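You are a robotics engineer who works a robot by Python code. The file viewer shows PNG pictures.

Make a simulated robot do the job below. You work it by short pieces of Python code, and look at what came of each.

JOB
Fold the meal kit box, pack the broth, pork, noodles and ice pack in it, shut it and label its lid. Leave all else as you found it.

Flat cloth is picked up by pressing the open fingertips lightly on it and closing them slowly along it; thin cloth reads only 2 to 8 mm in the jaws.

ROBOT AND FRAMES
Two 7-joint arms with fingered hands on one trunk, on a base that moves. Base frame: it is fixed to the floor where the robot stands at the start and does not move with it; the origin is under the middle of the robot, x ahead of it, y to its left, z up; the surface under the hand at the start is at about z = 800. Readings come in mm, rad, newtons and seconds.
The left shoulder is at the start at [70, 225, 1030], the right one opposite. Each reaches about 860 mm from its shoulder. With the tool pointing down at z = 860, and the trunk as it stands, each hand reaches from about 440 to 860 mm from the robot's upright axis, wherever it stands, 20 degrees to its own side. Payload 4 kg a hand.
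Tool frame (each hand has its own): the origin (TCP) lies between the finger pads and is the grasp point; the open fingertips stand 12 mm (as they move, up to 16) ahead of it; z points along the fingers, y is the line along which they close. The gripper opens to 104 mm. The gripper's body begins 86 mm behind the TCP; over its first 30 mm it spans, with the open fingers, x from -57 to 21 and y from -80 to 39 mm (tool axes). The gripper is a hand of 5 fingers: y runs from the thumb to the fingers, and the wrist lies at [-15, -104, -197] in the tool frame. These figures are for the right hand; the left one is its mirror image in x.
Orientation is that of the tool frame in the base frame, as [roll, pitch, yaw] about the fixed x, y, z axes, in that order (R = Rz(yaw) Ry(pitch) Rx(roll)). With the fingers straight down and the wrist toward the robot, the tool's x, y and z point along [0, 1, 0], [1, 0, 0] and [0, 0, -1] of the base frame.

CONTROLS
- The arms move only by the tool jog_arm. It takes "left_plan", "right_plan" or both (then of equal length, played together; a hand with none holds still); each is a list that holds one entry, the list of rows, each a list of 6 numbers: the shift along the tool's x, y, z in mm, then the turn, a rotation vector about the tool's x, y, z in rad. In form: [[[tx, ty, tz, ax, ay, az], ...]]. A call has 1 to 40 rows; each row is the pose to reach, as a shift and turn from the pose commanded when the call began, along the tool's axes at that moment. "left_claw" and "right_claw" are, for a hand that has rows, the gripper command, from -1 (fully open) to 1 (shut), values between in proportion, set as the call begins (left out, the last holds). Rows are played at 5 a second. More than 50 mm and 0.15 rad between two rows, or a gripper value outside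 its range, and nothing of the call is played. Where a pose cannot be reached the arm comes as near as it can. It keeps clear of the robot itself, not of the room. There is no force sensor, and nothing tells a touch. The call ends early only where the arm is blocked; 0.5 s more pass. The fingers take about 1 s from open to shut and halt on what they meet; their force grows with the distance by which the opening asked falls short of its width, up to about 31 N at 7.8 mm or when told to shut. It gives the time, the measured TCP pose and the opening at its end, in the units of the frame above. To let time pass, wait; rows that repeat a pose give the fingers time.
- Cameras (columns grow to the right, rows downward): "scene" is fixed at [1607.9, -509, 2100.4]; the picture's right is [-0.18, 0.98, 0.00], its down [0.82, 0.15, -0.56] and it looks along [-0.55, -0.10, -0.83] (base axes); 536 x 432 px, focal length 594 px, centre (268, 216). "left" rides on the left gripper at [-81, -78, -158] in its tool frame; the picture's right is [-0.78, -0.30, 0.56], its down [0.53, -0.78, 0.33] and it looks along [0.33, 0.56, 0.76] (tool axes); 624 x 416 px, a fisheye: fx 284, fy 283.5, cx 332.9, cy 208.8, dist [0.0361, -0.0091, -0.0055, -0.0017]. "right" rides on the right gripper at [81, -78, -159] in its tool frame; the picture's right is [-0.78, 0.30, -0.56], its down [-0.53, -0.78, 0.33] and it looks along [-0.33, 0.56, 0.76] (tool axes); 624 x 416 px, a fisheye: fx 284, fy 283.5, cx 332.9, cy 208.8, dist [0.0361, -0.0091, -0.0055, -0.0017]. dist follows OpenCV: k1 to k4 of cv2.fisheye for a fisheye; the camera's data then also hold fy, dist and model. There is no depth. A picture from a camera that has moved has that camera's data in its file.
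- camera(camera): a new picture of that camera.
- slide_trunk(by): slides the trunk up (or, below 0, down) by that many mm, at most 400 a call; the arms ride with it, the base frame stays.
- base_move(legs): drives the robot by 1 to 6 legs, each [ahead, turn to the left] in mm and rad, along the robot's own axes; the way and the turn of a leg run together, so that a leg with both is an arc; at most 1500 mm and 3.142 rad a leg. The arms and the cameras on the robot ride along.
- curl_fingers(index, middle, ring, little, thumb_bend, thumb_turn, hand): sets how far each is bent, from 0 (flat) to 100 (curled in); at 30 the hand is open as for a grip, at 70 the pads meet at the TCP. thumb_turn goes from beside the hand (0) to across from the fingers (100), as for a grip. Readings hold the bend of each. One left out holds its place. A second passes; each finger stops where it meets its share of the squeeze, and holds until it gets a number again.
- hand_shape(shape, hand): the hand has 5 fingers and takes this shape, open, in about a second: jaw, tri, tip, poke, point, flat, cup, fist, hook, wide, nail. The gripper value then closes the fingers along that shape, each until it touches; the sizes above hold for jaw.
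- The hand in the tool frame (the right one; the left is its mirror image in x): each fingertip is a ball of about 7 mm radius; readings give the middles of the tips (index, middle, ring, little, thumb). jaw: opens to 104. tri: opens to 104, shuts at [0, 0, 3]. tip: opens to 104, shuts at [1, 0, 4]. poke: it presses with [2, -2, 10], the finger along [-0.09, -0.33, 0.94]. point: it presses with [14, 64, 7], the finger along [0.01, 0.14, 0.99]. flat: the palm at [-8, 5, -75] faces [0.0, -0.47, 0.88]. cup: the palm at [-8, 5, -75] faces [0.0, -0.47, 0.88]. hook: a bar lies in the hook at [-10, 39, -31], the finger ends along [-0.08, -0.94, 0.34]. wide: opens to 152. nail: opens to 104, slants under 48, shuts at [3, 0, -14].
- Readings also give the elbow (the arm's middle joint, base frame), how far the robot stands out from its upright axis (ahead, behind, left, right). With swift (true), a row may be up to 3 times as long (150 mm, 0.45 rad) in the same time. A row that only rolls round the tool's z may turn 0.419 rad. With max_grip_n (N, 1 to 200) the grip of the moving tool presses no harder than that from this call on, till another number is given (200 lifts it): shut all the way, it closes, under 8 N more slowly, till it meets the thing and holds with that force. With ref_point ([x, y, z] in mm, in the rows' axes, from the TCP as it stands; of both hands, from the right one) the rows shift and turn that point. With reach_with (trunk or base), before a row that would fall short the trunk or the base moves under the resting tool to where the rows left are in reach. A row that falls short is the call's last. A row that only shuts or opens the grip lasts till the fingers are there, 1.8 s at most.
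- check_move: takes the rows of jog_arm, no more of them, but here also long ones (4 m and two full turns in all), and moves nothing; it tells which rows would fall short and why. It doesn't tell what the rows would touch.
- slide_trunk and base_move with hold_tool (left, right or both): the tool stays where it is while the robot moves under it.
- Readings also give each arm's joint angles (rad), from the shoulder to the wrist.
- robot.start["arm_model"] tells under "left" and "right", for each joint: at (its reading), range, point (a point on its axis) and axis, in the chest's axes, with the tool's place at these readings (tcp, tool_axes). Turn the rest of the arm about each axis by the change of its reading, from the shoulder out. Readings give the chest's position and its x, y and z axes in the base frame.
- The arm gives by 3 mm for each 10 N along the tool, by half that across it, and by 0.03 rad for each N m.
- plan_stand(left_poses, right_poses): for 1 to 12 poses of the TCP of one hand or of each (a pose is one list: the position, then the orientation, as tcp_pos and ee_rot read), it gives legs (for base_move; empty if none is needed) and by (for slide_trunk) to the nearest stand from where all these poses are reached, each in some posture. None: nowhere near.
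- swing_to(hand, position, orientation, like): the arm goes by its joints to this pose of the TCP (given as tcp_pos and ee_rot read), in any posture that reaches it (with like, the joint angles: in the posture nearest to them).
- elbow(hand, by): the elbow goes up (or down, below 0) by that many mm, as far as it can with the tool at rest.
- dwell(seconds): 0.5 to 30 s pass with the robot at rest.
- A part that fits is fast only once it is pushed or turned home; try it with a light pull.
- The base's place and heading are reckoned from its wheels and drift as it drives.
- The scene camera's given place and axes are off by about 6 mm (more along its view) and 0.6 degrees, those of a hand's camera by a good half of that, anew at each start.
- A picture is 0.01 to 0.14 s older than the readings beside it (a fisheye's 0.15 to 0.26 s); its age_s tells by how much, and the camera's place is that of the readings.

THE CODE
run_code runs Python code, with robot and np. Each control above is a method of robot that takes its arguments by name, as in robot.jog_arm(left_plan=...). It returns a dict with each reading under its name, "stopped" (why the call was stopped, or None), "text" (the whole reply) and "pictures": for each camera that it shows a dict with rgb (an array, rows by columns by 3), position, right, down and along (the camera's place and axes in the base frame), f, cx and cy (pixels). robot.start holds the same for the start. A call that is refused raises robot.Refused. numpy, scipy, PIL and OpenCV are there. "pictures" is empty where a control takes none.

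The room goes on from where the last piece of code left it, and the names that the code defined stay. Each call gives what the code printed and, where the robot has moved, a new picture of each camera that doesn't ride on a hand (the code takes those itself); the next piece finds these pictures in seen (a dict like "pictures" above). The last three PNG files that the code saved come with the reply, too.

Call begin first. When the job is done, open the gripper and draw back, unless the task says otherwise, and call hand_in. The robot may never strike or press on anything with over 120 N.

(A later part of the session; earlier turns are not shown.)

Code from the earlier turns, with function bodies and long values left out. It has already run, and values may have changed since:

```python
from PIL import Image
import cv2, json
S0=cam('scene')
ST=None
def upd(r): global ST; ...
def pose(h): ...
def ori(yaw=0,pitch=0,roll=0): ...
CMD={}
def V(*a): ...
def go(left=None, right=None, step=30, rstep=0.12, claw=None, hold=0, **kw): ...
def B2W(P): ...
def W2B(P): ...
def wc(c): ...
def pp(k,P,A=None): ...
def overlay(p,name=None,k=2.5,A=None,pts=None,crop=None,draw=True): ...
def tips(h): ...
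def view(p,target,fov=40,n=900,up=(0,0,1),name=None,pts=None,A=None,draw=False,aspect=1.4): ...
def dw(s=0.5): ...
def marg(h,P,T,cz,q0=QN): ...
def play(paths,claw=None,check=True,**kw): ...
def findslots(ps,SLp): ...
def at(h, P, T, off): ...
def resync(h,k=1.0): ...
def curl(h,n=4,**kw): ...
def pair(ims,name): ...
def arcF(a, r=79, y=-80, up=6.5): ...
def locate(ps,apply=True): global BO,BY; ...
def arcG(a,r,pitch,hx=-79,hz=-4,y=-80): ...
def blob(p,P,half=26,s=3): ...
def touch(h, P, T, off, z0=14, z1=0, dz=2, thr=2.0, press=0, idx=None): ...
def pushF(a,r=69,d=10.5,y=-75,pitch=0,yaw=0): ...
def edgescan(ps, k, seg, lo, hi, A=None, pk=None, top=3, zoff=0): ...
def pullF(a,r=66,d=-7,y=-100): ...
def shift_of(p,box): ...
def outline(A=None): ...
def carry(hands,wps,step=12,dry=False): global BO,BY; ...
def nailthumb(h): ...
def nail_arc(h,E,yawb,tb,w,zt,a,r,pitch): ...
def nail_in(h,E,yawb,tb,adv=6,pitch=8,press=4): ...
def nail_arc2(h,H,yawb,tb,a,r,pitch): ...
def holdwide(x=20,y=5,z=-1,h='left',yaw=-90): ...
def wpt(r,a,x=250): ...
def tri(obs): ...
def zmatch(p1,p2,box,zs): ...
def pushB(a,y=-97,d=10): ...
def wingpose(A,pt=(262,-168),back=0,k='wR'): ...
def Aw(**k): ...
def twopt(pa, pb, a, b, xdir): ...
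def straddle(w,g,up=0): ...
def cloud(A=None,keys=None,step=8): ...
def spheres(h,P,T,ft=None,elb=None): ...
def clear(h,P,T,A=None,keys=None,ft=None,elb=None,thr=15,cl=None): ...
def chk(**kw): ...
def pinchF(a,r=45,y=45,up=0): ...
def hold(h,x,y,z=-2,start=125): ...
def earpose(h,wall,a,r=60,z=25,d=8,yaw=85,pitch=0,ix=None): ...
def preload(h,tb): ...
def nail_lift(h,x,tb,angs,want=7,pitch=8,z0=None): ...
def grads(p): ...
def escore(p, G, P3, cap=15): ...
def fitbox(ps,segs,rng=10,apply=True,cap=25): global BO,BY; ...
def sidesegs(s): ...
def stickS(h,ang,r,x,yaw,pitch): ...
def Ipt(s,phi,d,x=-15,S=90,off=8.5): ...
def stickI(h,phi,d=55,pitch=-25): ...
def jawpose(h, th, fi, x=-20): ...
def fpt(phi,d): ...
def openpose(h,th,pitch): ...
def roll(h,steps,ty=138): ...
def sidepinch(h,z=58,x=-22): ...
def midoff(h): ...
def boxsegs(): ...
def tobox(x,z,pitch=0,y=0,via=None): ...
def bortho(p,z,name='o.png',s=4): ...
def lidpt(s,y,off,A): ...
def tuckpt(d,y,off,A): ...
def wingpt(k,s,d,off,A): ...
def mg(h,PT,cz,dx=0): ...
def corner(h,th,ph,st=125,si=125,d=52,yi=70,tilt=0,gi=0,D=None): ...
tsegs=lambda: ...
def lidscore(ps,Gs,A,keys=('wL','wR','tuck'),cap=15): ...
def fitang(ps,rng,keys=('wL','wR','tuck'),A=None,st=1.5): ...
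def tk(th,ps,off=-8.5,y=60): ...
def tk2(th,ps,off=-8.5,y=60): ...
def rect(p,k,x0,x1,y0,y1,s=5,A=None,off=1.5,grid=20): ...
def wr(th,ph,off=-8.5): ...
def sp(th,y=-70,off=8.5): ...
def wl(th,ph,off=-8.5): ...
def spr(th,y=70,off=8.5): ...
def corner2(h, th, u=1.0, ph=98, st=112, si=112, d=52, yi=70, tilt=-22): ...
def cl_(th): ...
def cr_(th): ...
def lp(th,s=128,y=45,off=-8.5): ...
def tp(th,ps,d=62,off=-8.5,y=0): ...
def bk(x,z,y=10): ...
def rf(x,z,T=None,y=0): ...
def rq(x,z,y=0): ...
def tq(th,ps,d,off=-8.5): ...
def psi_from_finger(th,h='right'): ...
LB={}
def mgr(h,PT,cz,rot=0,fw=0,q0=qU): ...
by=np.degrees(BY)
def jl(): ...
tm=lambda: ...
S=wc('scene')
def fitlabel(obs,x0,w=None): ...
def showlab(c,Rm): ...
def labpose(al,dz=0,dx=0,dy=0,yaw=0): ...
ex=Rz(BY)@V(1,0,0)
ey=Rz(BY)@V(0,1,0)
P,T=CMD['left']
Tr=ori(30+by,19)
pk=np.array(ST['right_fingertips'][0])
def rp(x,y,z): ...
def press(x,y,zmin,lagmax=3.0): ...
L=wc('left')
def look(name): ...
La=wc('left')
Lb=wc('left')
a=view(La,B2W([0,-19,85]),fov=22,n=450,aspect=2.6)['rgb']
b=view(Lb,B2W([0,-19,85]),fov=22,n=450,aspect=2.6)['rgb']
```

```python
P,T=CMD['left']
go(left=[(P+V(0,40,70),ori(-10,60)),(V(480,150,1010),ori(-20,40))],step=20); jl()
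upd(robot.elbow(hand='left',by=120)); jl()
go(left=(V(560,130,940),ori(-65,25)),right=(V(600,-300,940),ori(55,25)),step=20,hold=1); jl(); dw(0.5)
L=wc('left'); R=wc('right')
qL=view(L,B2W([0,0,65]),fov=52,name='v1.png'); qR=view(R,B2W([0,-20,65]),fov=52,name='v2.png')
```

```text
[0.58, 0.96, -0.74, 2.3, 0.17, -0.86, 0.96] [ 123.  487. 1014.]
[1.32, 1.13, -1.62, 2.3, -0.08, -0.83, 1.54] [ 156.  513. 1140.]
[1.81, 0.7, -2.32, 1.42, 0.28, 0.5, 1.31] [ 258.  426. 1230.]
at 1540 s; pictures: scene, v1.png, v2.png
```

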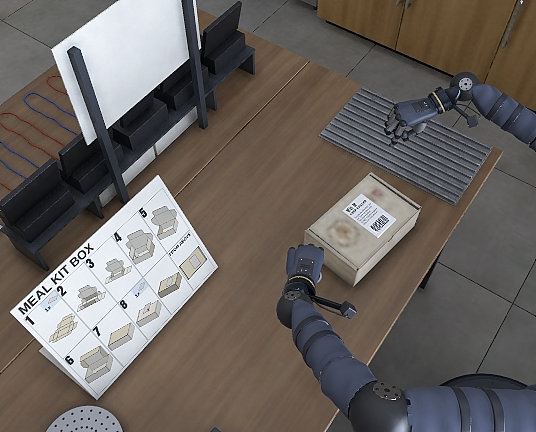

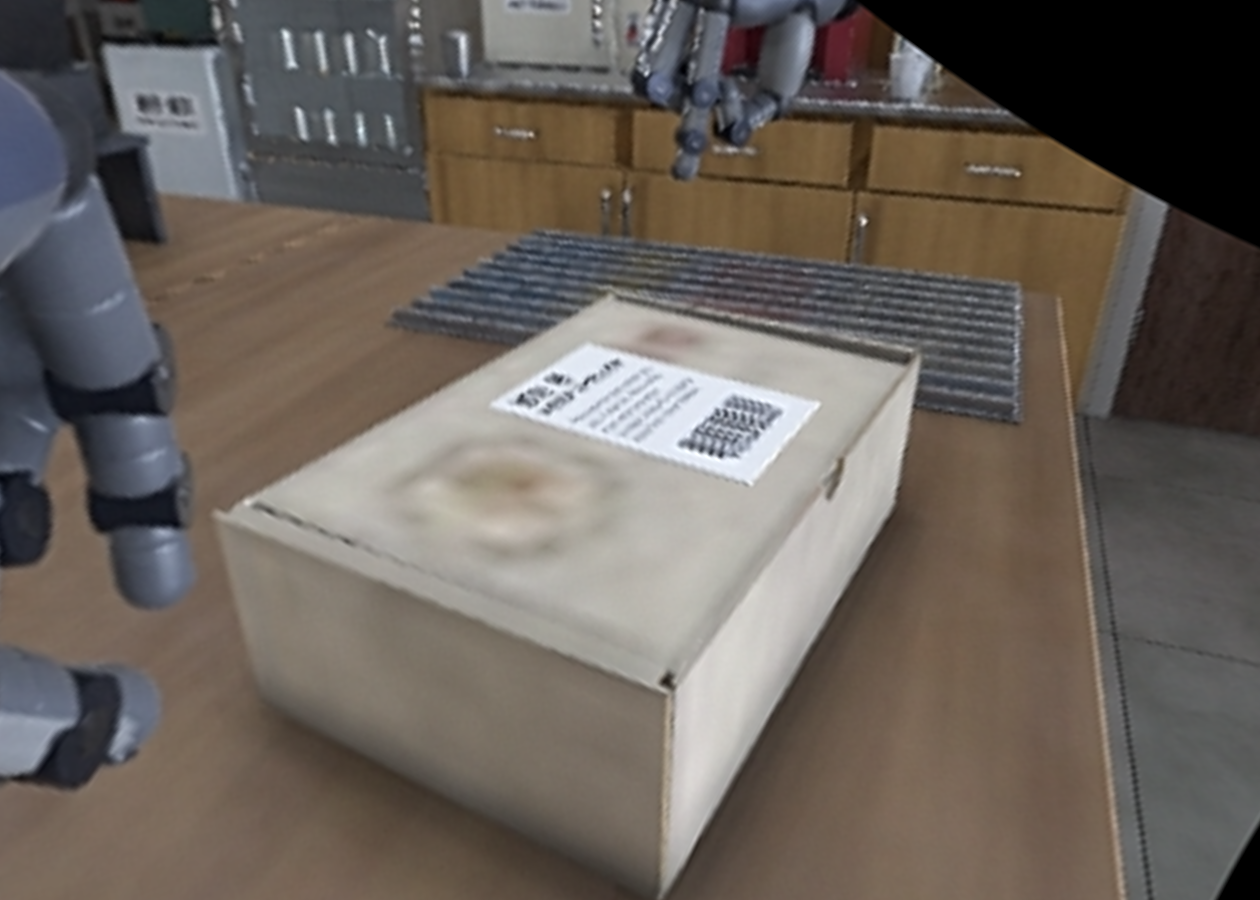

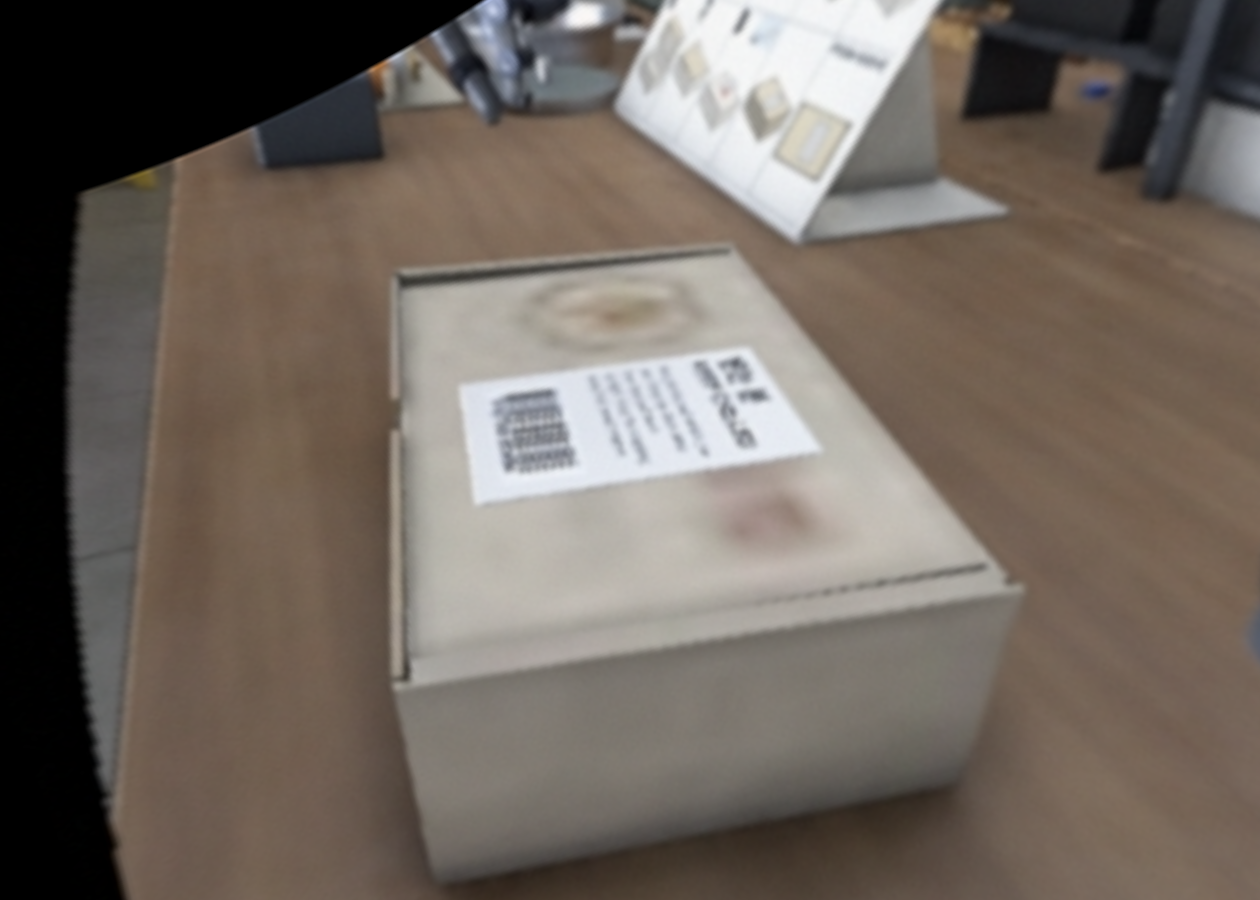

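```python
go(left=[(V(540,200,1020),ori(-30,15)),(V(520,420,1030),ori(-5,5))],right=[(V(580,-320,1020),ori(35,15)),(V(430,-350,1040),ori(15,15))],step=30); jl()
upd(robot.hand_shape(shape='jaw',hand='left')); upd(robot.hand_shape(shape='jaw',hand='right'))
go(left=(V(480,670,1030),ori(5,0)),right=CMD['right'],claw={'left':-1,'right':-1},step=30,hold=2); jl(); dw(0.5)
L=wc('left'); overlay(L,'l.png',2,draw=False,pts=[LB[k] for k in ('dRL','dRR','dFR','dFL','barR','barL')])
go(left=(V(420,400,1060),ori(-5,5)),right=CMD['right'],claw={'left':-1,'right':-1},step=30,hold=1)
dw(20); S=wc('scene'); s0=S0['rgb'] if 'rgb' in S0 else S0['scene']['rgb']
Image.fromarray(cv2.resize(np.hstack([s0,S['rgb']]),None,fx=1.5,fy=1.5,interpolation=cv2.INTER_CUBIC)).save('s.png')
R=wc('right'); view(R,B2W([0,0,60]),fov=45,name='v1.png')
print(ST['left_grip_width'],ST['right_grip_width'],pose('left')[0],pose('right')[0])
```

```text
[0.72, 0.6, 0.17, 1.68, -2.48, 1.74, 3.0] [197. 411. 986.]
[0.96, 0.92, 0.21, 0.95, -2.44, 1.57, 2.6] [ 176.  489. 1083.]
Traceback (most recent call last):
  File "code225", line 5, in <module>
    go(left=(V(420,400,1060),ori(-5,5)),right=CMD['right'],claw={'left':-1,'right':-1},step=30,hold=1)
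    ~~^^^^^^^^^^^^^^^^^^^^^^^^^^^^^^^^^^^^^^^^^^^^^^^^^^^^^^^^^^^^^^^^^^^^^^^^^^^^^^^^^^^^^^^^^^^^^^^^
  File "code9", line 53, in go
    return play(paths,claw,**kw)
  File "code21", line 7, in play
    if 'fall short' in t: raise RuntimeError(t)
                          ^^^^^^^^^^^^^^^^^^^^^
RuntimeError: left hand would fall short: row 10, 11 (row 10: joint 6, 7 at its end (1 is at the shoulder); short by 28.0 mm and 0.017 rad; another posture of the arm reaches the last pose; with reach_with the robot looks for a place from which the rows are in reach)
left fingertips at the last pose, as now bent (base frame): [[1166.0, -573.0, 1063.0], [1180.0, -583.0, 1062.0], [1194.0, -593.0, 1065.0], [1209.0, -597.0, 1085.0], [1236.0, -479.0, 1053.0]]
right fingertips at the last pose, as now bent (base frame): [[530.0, -237.0, 1051.0], [513.0, -235.0, 1050.0], [496.0, -232.0, 1054.0], [484.0, -220.0, 1072.0], [550.0, -126.0, 1021.0]]
at 1550 s; pictures: scene, l.png
```

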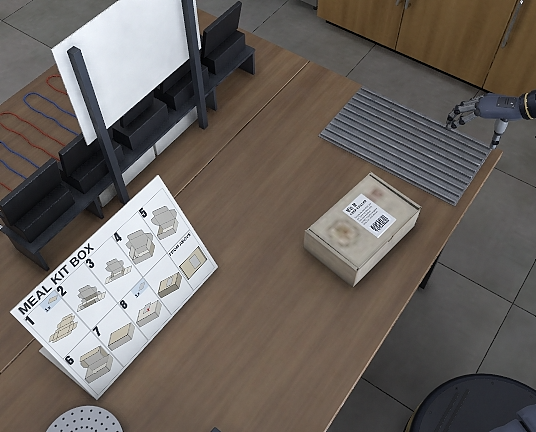

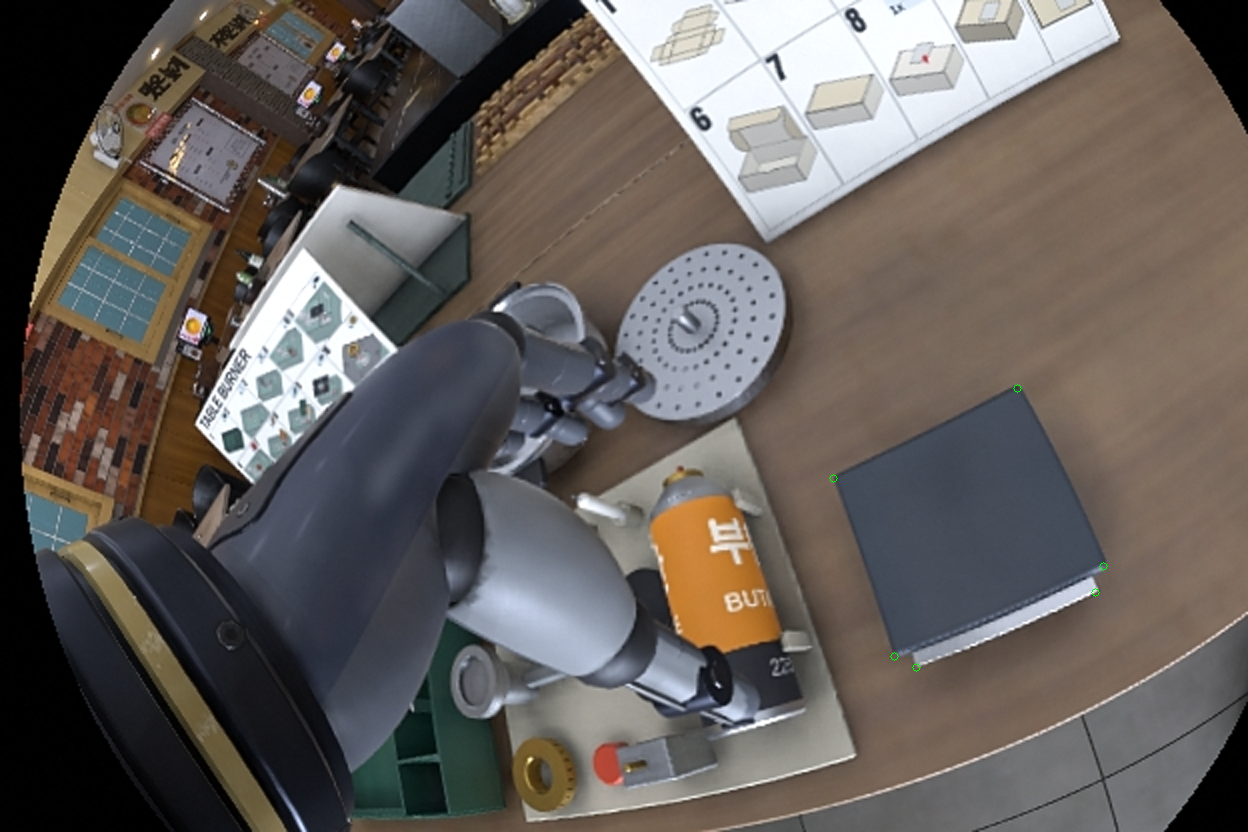

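```python
PT=(V(430,540,1040),ori(5,15)); t=chk(left=PT); print(t)
if 'every' in t: go(left=PT,claw={'left':-1},step=30,hold=1)
dw(20); S=wc('scene'); s0=S0['rgb'] if 'rgb' in S0 else S0['scene']['rgb']
Image.fromarray(cv2.resize(np.hstack([s0,S['rgb']]),None,fx=1.5,fy=1.5,interpolation=cv2.INTER_CUBIC)).save('s.png')
R=wc('right'); view(R,B2W([0,0,60]),fov=45,name='v1.png')
print(ST['left_grip_width'],ST['right_grip_width'],pose('left')[0],pose('right')[0])
```

```text
every row is in reach
104.0 98.3 [ 431.   541.7 1040.2] [ 429.4 -350.1 1040.6]
at 1572 s; pictures: scene, s.png, v1.png
```

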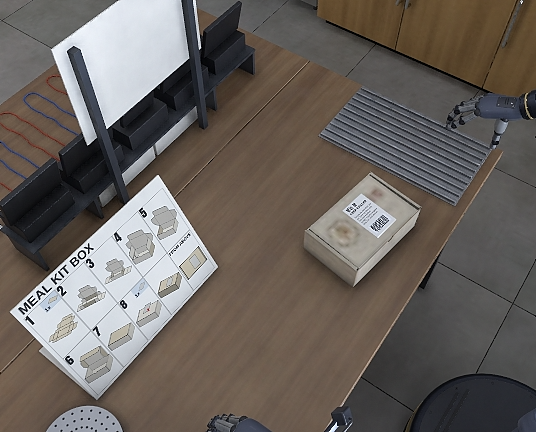

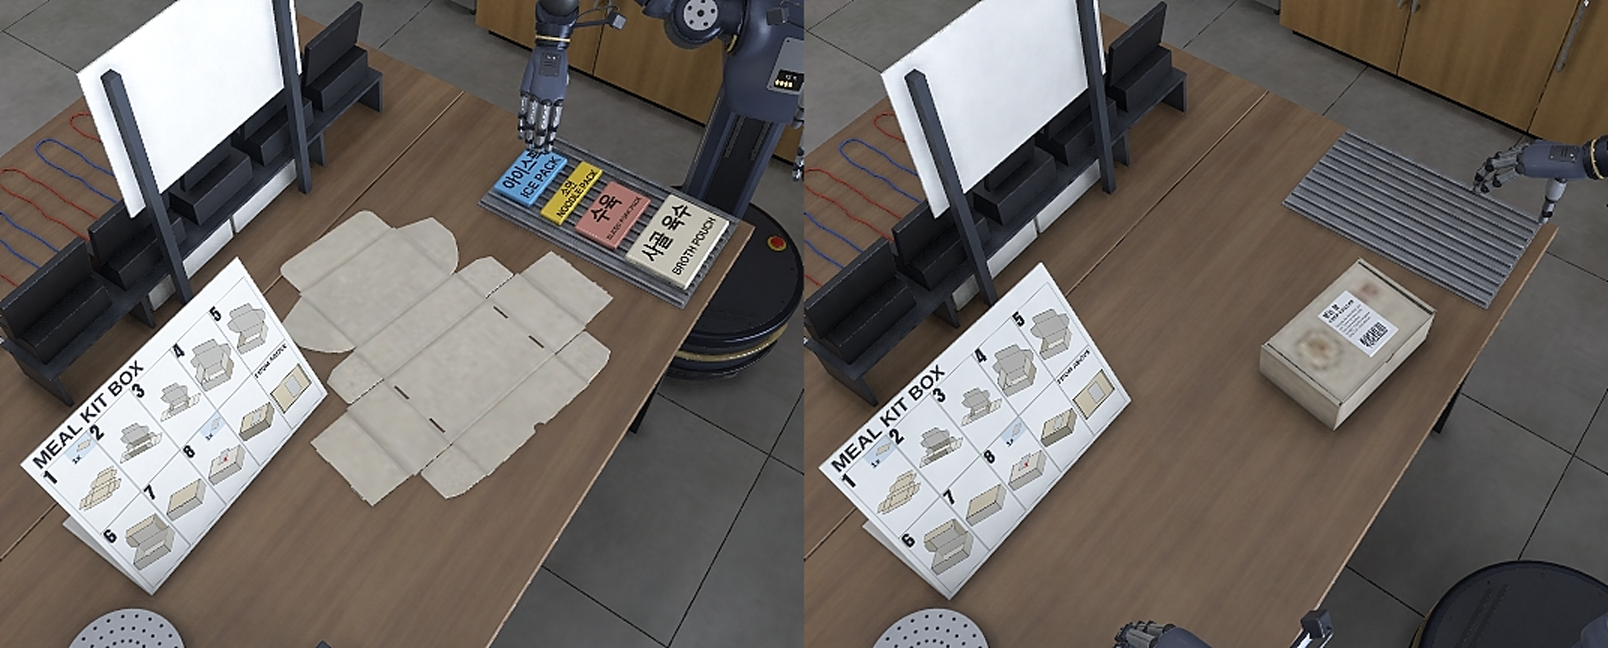

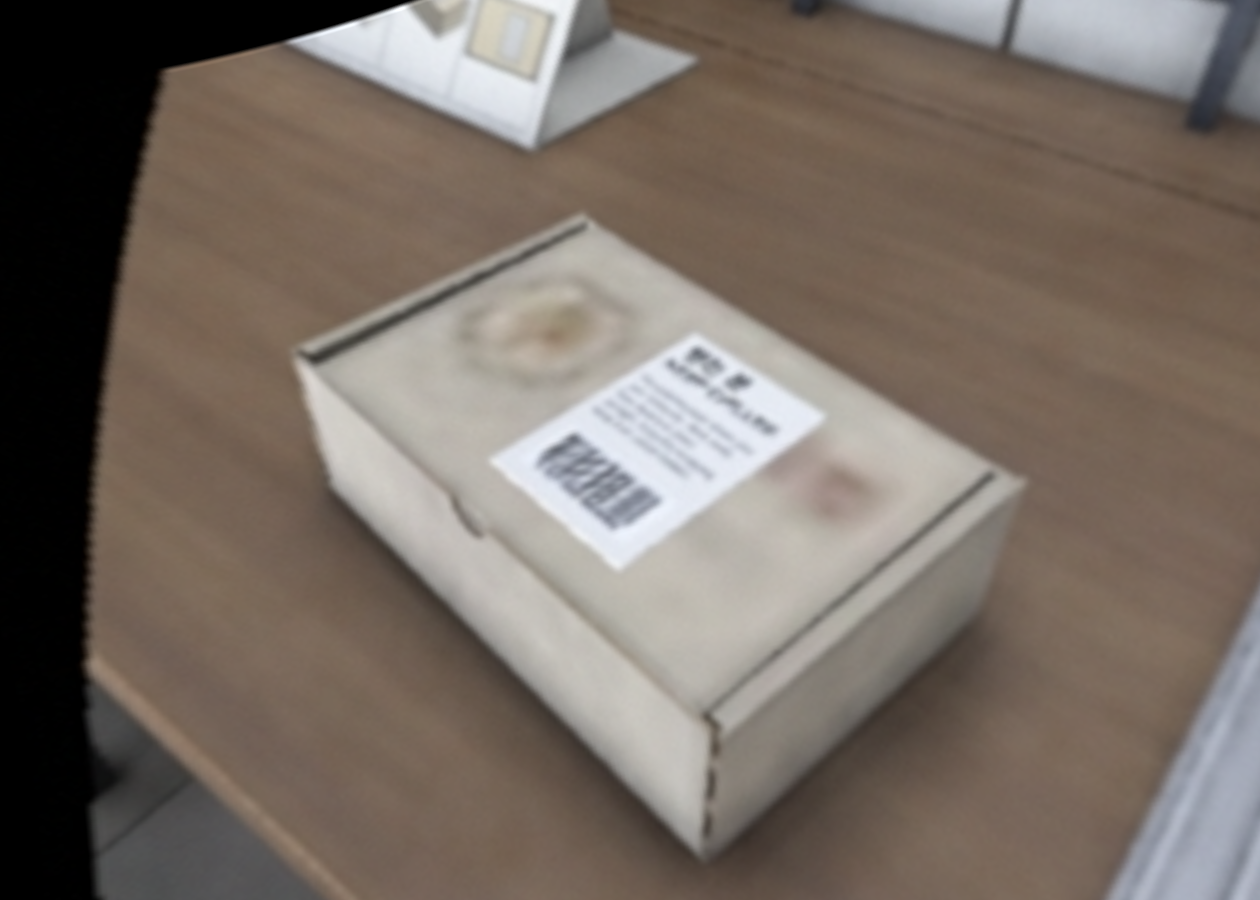

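Request:
hand_in()

```text
Handed in.
```

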